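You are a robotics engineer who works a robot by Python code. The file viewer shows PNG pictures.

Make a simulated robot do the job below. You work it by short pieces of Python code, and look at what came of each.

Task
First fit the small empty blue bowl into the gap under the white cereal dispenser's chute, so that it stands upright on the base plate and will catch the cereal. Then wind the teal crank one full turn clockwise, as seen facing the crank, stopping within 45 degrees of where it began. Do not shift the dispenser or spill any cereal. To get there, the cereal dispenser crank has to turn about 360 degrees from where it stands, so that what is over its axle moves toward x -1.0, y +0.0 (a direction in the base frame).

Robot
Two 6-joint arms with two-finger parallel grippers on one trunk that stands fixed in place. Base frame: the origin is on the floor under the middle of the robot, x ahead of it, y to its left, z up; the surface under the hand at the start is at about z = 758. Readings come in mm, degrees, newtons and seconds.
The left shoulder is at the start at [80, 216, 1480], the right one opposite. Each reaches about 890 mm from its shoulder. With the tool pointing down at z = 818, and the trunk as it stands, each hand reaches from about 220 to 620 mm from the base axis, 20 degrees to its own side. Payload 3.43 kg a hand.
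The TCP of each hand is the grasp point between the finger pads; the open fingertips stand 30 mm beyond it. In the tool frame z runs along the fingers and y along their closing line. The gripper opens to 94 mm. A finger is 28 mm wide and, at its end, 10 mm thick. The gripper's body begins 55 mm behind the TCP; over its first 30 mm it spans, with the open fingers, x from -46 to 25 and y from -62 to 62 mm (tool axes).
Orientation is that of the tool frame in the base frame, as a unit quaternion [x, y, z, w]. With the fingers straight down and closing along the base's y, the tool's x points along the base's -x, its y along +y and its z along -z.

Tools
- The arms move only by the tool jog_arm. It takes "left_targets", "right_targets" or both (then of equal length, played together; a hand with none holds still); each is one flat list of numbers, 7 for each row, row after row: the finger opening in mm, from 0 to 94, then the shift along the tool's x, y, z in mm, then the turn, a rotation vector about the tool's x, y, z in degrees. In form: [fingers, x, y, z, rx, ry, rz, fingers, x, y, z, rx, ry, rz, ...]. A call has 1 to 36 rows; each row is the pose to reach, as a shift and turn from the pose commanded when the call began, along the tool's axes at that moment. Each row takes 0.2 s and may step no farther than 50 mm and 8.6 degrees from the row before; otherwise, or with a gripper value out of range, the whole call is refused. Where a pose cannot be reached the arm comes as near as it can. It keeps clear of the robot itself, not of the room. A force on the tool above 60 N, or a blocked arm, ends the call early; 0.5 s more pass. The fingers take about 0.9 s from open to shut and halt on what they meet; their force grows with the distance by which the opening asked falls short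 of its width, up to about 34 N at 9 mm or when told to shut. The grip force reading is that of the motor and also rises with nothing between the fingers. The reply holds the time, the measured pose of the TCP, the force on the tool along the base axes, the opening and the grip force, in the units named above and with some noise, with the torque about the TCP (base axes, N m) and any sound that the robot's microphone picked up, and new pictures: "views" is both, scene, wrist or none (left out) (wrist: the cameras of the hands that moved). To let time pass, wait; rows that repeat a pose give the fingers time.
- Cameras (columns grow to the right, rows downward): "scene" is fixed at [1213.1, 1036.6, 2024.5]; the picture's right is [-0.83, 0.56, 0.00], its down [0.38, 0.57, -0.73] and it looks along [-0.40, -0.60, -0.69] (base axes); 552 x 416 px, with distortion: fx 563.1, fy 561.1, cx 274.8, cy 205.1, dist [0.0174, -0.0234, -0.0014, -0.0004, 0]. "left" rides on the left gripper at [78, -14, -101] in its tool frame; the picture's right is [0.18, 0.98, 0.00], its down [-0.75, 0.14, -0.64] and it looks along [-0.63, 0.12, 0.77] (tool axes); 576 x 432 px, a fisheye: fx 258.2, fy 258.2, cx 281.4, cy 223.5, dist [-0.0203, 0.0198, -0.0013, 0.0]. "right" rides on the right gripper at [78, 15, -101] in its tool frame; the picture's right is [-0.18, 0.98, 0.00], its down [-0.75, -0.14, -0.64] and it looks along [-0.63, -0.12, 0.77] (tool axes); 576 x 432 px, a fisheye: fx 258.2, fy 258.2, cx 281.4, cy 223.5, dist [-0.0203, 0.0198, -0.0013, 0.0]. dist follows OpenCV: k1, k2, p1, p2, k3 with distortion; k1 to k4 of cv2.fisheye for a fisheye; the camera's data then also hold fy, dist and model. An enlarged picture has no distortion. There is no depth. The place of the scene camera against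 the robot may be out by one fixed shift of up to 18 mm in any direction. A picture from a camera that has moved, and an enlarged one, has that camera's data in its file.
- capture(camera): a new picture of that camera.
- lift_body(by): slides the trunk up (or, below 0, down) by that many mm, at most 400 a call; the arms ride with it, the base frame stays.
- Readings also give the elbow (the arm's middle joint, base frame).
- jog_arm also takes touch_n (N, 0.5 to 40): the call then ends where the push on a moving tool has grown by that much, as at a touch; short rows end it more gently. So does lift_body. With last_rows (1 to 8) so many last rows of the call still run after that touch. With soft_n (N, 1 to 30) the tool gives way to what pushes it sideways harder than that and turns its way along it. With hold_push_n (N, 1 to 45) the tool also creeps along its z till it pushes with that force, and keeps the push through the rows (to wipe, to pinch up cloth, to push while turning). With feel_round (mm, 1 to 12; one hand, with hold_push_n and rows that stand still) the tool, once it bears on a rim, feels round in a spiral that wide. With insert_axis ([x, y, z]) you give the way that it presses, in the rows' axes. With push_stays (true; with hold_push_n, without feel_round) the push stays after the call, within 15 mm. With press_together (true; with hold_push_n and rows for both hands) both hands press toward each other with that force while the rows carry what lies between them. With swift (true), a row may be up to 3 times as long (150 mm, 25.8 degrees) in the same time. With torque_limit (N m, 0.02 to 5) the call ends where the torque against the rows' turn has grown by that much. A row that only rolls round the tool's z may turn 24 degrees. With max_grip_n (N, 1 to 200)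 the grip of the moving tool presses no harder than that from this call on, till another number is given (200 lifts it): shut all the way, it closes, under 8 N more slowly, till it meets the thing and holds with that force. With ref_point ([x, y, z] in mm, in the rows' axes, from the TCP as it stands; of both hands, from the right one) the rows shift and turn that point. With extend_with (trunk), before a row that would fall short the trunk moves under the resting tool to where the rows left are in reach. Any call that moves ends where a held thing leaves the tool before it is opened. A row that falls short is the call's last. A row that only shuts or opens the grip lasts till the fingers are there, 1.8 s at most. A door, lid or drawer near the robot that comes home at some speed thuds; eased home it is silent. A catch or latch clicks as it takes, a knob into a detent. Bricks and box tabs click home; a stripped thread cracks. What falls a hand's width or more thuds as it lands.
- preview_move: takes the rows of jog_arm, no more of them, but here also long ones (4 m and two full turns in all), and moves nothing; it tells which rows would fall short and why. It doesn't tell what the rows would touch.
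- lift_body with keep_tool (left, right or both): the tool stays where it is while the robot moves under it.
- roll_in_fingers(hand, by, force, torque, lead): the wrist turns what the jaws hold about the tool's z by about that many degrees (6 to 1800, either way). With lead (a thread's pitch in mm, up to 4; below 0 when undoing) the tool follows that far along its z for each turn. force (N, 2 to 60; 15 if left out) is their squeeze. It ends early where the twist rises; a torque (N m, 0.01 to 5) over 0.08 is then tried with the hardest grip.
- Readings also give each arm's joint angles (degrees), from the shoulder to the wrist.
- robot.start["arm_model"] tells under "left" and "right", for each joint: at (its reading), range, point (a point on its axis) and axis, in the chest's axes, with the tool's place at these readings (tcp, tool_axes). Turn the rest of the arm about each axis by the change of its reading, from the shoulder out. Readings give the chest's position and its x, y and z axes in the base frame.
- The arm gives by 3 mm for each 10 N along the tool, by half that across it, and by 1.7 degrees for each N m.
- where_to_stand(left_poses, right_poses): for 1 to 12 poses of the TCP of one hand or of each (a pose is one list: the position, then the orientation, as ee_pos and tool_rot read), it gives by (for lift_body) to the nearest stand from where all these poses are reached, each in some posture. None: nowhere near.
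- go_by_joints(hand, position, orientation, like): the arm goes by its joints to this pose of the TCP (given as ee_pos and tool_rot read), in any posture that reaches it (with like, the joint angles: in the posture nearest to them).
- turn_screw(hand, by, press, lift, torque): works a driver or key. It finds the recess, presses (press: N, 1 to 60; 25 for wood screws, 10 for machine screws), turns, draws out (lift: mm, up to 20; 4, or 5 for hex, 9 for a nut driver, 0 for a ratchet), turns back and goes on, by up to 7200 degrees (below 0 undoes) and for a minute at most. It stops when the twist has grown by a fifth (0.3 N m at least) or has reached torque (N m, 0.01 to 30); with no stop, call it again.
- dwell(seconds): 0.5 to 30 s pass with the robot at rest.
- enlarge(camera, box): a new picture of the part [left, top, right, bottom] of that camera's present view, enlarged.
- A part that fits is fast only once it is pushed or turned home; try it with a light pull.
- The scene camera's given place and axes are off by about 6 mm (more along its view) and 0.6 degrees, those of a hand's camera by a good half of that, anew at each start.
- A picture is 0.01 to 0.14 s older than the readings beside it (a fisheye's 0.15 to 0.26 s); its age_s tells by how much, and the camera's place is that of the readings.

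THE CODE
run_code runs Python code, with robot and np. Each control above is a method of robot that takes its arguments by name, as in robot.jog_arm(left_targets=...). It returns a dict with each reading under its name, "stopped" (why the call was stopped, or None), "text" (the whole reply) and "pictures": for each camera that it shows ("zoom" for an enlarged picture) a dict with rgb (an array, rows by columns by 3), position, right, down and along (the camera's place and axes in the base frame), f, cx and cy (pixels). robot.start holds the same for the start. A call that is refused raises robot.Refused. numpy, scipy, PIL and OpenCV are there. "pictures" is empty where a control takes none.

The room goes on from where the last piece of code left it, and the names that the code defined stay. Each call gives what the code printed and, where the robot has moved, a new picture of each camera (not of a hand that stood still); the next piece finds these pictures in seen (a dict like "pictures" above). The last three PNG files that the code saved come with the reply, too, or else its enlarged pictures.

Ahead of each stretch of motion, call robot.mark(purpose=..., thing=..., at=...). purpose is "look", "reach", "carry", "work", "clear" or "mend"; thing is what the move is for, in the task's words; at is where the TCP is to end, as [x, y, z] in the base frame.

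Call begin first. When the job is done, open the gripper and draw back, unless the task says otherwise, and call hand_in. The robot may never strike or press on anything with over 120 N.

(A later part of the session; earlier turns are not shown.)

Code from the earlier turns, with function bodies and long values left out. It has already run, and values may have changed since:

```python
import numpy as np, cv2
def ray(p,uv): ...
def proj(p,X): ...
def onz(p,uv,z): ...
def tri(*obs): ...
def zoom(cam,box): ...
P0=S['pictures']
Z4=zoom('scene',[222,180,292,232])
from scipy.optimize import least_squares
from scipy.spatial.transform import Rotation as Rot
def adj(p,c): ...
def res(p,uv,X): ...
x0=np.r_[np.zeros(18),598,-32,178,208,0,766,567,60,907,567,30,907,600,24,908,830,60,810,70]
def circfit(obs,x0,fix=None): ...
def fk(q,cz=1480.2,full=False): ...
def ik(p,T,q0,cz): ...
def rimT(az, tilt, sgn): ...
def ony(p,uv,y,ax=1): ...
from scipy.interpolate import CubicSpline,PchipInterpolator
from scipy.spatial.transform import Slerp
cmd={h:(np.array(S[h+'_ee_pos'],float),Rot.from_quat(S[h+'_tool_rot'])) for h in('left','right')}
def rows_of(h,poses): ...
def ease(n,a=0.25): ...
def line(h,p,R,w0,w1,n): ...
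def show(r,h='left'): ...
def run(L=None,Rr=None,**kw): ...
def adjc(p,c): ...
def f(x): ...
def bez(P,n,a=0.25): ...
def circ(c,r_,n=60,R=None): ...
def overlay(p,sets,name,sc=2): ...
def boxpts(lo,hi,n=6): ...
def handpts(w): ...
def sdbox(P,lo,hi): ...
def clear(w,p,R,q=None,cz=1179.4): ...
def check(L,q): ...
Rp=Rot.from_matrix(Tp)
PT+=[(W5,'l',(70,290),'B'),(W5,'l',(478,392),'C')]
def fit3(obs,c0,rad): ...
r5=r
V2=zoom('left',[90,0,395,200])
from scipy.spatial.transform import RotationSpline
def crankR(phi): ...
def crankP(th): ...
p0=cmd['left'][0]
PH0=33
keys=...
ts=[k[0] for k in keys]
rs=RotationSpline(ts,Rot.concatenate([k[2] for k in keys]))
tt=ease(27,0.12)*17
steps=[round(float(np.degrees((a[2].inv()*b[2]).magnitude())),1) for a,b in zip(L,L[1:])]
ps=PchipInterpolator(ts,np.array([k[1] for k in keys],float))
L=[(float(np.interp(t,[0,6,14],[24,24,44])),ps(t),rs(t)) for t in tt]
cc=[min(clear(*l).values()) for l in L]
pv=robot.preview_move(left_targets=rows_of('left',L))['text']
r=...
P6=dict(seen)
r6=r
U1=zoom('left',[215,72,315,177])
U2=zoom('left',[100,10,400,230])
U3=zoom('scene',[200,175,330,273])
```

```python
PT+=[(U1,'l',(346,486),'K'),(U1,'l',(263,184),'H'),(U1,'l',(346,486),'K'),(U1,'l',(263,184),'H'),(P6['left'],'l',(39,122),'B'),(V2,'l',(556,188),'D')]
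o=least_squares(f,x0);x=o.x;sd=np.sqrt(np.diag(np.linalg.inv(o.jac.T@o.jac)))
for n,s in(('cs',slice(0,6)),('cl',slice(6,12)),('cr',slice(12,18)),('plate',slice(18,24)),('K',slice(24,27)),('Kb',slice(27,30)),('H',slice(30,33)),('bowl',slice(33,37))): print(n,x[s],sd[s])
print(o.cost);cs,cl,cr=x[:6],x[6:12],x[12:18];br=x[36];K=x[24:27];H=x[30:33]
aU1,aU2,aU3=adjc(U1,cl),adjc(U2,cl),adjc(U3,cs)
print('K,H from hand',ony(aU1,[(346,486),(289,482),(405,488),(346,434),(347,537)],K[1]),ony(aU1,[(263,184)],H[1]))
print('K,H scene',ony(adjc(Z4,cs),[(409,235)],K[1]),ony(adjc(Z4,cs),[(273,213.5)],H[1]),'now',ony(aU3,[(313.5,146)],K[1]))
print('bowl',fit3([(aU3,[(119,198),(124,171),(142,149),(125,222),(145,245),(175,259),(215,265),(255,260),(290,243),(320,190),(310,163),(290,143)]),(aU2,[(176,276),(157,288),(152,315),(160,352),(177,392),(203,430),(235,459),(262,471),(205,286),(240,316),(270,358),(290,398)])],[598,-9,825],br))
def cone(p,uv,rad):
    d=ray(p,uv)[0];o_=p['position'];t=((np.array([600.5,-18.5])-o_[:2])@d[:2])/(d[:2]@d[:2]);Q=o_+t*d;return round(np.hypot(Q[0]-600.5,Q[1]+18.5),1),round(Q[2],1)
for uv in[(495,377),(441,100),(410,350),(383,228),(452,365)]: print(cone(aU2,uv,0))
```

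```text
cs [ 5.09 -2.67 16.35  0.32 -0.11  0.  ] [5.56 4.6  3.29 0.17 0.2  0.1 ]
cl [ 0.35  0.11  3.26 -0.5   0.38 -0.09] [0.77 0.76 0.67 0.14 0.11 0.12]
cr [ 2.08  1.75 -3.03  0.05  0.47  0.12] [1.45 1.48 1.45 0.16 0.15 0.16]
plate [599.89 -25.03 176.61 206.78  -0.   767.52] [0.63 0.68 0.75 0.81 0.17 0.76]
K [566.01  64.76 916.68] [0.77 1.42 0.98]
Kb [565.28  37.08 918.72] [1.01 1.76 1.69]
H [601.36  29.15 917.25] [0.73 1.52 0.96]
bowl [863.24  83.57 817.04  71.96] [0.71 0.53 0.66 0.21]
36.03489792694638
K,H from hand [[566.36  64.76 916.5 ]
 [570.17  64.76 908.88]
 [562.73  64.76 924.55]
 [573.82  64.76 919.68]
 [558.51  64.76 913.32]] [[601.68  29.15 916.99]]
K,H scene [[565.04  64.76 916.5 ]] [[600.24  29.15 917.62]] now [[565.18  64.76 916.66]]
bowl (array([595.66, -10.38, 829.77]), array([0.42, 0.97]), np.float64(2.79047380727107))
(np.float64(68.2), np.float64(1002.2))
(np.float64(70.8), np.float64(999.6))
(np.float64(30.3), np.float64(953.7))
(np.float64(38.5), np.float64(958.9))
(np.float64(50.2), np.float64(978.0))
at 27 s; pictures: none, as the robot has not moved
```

```python
cmd['left']=(np.array(r6['left_ee_pos'],float),cmd['left'][1])
AX=np.array([601.2,73,916.8]);RAD=35.1
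robot.mark(purpose='reach',thing='teal crank',at=[float(v) for v in crankP(0)])
r=run(line('left',crankP(0),crankR(PH0),44,34,5))
if not r['stopped'] and np.linalg.norm(r['left_contact_force'])<2.5:
    r=run([(0,crankP(0),crankR(PH0))],max_grip_n=12)
    U4=zoom('left',[200,70,360,240])
```

```text
stopped None t 28.7 {'ee_pos': [565.7, 72.3, 916.0], 'tool_rot': [0.679, -0.202, 0.201, 0.677], 'contact_force': [0.1, 0.8, 0.6], 'wrist_torque': [-0.02, -0.02, 0.0], 'gripper_width': 34.9, 'grip_force': 0.0, 'joint angles': [7.3, 22.9, 0.0, 83.9, 92.0, -97.2, 163.7]} [0.9, 0.1, 1179.4]
stopped None t 30.4 {'ee_pos': [565.8, 72.7, 916.1], 'tool_rot': [0.679, -0.201, 0.199, 0.677], 'contact_force': [1.7, 0.4, 0.0], 'wrist_torque': [-0.02, -0.01, 0.02], 'gripper_width': 17.6, 'grip_force': 9.7, 'joint angles': [7.4, 22.8, 0.0, 84.1, 92.0, -97.2, 164.0]} [1.0, 0.2, 1180.1]
742.6 293.0 526.7 (576, 576, 3)
at 30 s; pictures: scene, left, 065_zoom.png
```

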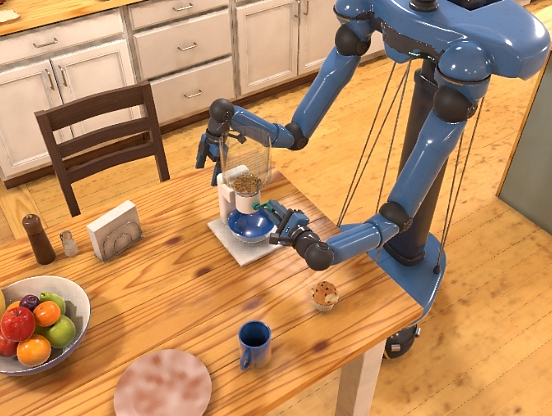

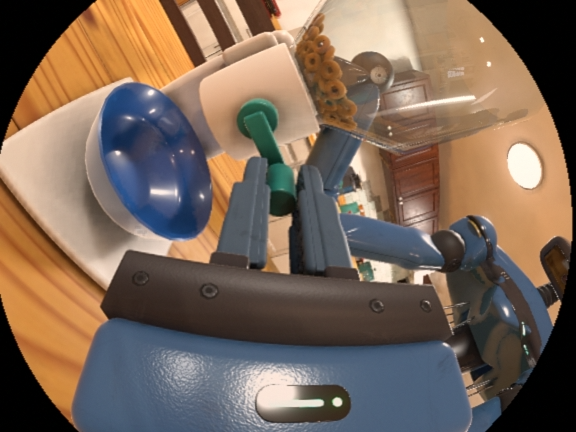

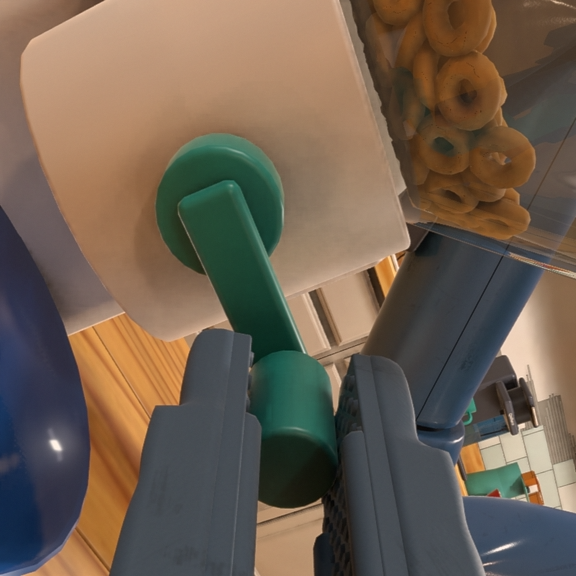

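```python
ph=lambda t:PH0+t*328/360
def arc(a,b,n): return [(0,crankP(t),crankR(ph(t))) for t in np.linspace(a,b,n+1)[1:]]
L=arc(0,180,23)
pv=robot.preview_move(left_targets=rows_of('left',L))['text'];print(pv,[min(v for k,v in clear(18,l[1],l[2]).items() if k!='crank') for l in L])
if 'every row is in reach' in pv:
    robot.mark(purpose='work',thing='teal crank',at=[float(v) for v in crankP(360)])
    r=run(L,touch_n=8)
    U5=zoom('scene',[200,175,330,273])
```

```text
every row is in reach [24, 24, 24, 24, 24, 24, 24, 24, 23, 23, 24, 24, 24, 24, 24, 24, 24, 25, 26, 27, 27, 27, 26]
stopped None t 35.5 {'ee_pos': [635.1, 73.9, 916.0], 'tool_rot': [0.105, 0.7, -0.698, 0.105], 'contact_force': [2.7, -0.9, 0.3], 'wrist_torque': [0.06, -0.06, 0.03], 'gripper_width': 17.5, 'grip_force': 10.3, 'joint angles': [6.4, 35.2, 0.0, 63.6, 90.8, -96.4, -8.3]} [0.9, 0.4, 1180.1]
2390.0 317.5 128.0 (417, 552, 3)
at 36 s; pictures: scene, left, 069_zoom.png
```

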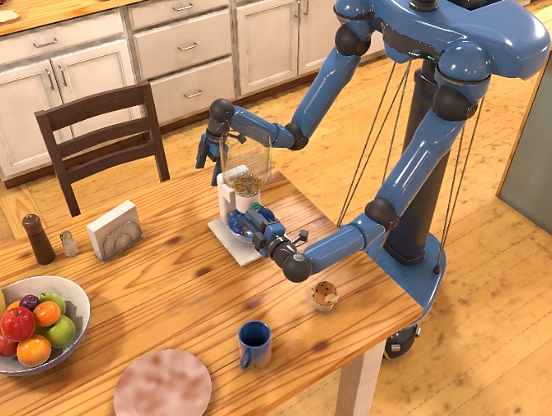

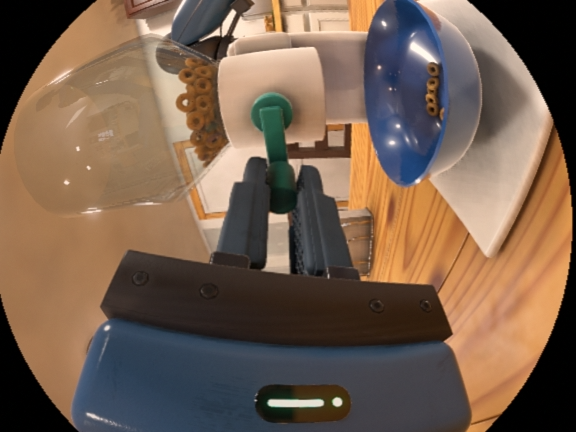

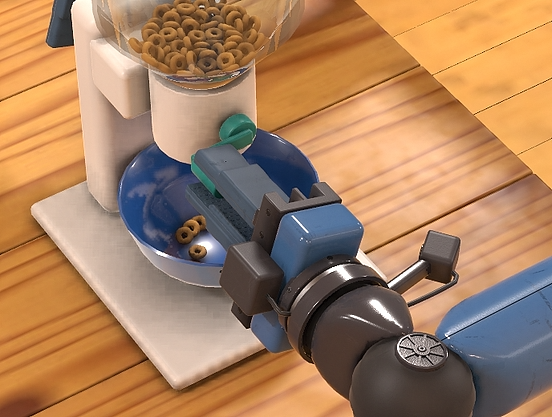

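```python
L=arc(180,361,23)
pv=robot.preview_move(left_targets=rows_of('left',L))['text'];print(pv)
if 'every row is in reach' in pv:
    robot.mark(purpose='work',thing='teal crank',at=[float(v) for v in crankP(361)])
    r=run(L,touch_n=8)
    U6=zoom('scene',[200,175,330,273])
```

```text
every row is in reach
stopped None t 40.6 {'ee_pos': [563.9, 73.8, 916.5], 'tool_rot': [0.706, -0.017, 0.012, 0.708], 'contact_force': [-2.9, -0.5, 4.3], 'wrist_torque': [0.01, -0.13, -0.08], 'gripper_width': 17.6, 'grip_force': 9.8, 'joint angles': [7.4, 22.7, 0.0, 84.2, 92.3, -97.3, -165.3]} [-1.6, 0.1, 1179.9]
2390.0 317.5 128.0 (417, 552, 3)
at 41 s; pictures: scene, left, 073_zoom.png
```

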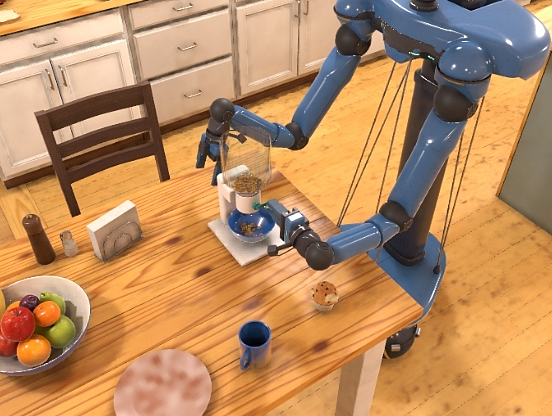

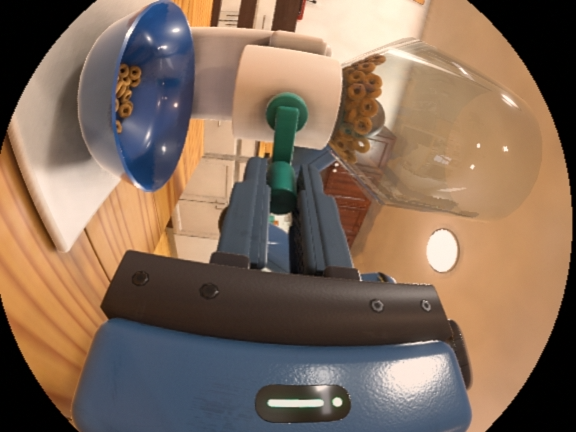

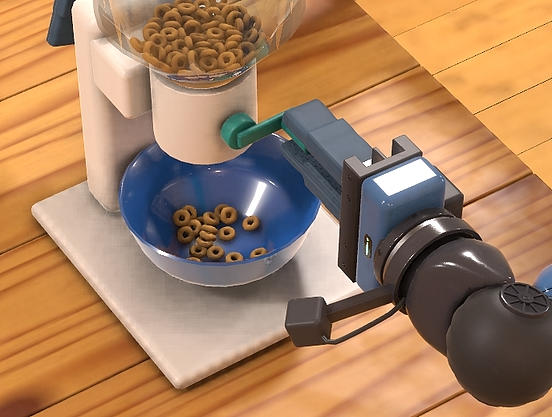

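```python
pc,Rc=cmd['left'];end=np.array([562,175,955.])
L=[(46,pc,Rc)]+[(w,p,Rc) for w,p in zip([46,46,52,66,80,94,94,94],bez([pc,pc+[0,65,0],end],8))]
pv=robot.preview_move(left_targets=rows_of('left',L))['text'];print(pv,[clear(*l) for l in L])
if 'every row is in reach' in pv:
    robot.mark(purpose='clear',thing='teal crank',at=[float(v) for v in end])
    r=run(L)
    U7=zoom('scene',[200,175,330,273]);U8=zoom('left',[40,0,400,260]);U9=zoom('right',[200,0,560,270])
    print('knob',ony(adjc(U7,cs),[(313.5,146)],K[1]))
```

```text
every row is in reach [{'body': 19, 'crank': 10, 'col': 129, 'muf': 52, 'mug': 158}, {'body': 24, 'crank': 12, 'col': 135, 'muf': 50, 'mug': 154}, {'body': 34, 'crank': 13, 'col': 149, 'muf': 47, 'mug': 145}, {'body': 43, 'crank': 20, 'col': 167, 'muf': 48, 'mug': 135}, {'body': 52, 'crank': 35, 'col': 184, 'muf': 53, 'mug': 128}, {'body': 66, 'crank': 50, 'col': 201, 'muf': 63, 'mug': 124}, {'body': 81, 'crank': 64, 'col': 216, 'muf': 74, 'mug': 125}, {'body': 91, 'crank': 74, 'col': 226, 'muf': 83, 'mug': 127}, {'body': 96, 'crank': 78, 'col': 231, 'muf': 85, 'mug': 130}]
stopped None t 43.8 {'ee_pos': [561.9, 175.5, 954.5], 'tool_rot': [0.708, -0.014, 0.011, 0.706], 'contact_force': [0.1, 1.1, 1.0], 'wrist_torque': [-0.01, -0.03, 0.0], 'gripper_width': 94.2, 'grip_force': 0.1, 'joint angles': [18.8, 27.4, 0.0, 83.8, 96.9, -107.7, -159.8]} [0.6, -0.0, 1180.0]
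2390.0 317.5 128.0 (417, 552, 3)
202.3 433.7 433.7 (576, 576, 3)
221.7 100.4 475.2 (576, 576, 3)
knob [[565.18  64.76 916.66]]
at 44 s; pictures: scene, left, 077_zoom.png, 078_zoom.png, 079_zoom.png
```

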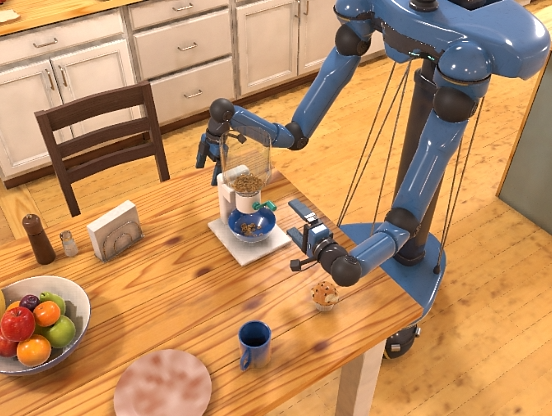

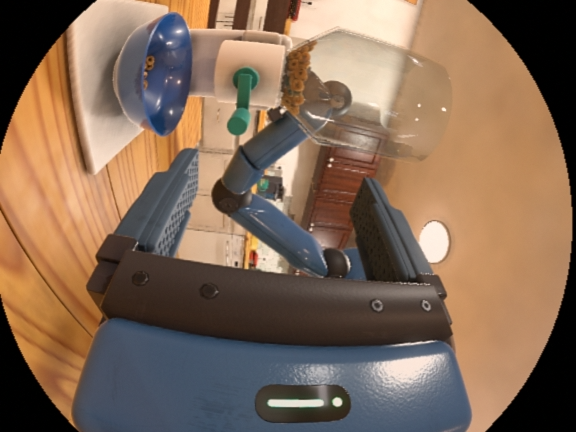

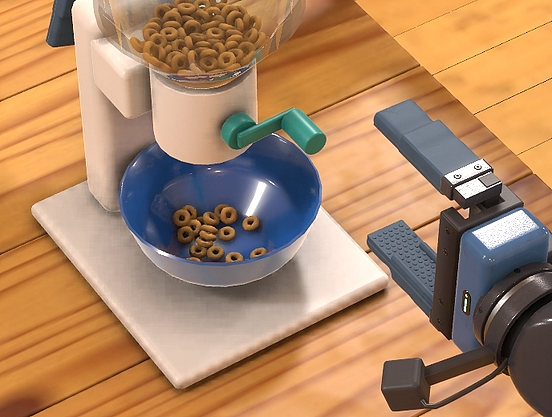

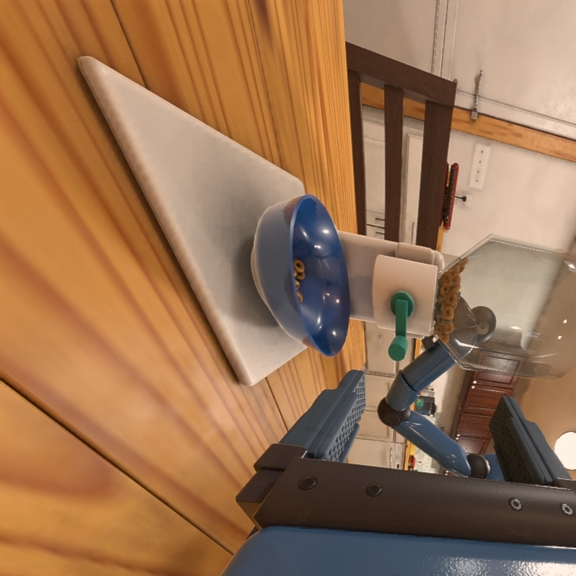

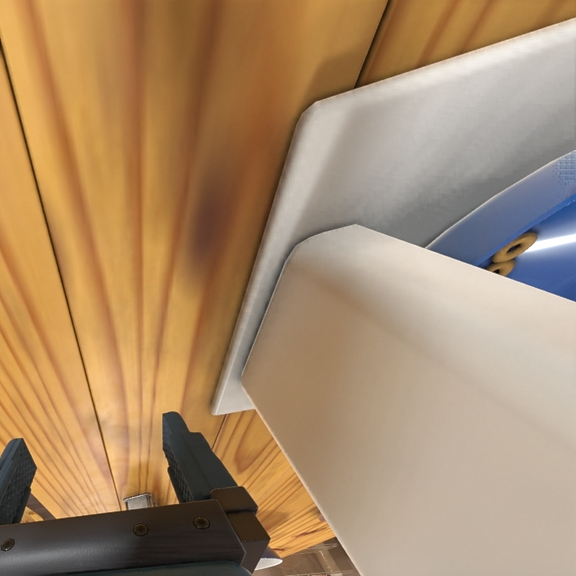

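```python
def sh(a,b,box):
    x0_,y0_,x1_,y1_=box;g=lambda p:cv2.cvtColor(np.ascontiguousarray(p['rgb']),cv2.COLOR_RGB2GRAY)[y0_:y1_,x0_:x1_].astype(np.float32)
    return cv2.findTransformECC(g(a),g(b),np.eye(2,3,dtype=np.float32),cv2.MOTION_TRANSLATION)[1][:,2]
for n,b in dict(cornerA=(15,185,70,235),cornerB=(150,360,210,405),knob=(275,100,335,135),hub=(210,105,265,155),table=(0,260,90,400)).items(): print(n,sh(U3,U7,b),'px, 0.75 mm each')
for n,b in dict(plate=(205,235,295,272),muffin=(308,290,342,316),mug=(232,318,275,374)).items(): print(n,sh(P0['scene'],seen['scene'],b),'px vs start, 3 mm each')
```

```text
cornerA [0.61 0.18] px, 0.75 mm each
cornerB [ 2.23 -0.35] px, 0.75 mm each
knob [ 2.05 -1.49] px, 0.75 mm each
hub [ 1.44 -0.8 ] px, 0.75 mm each
table [ 0.83 -0.35] px, 0.75 mm each
plate [-0.46  0.41] px vs start, 3 mm each
muffin [ 0.23 -0.08] px vs start, 3 mm each
mug [0.06 0.01] px vs start, 3 mm each
at 44 s; pictures: none, as the robot has not moved
```

Request:
hand_in()

```text
Handed in.
```

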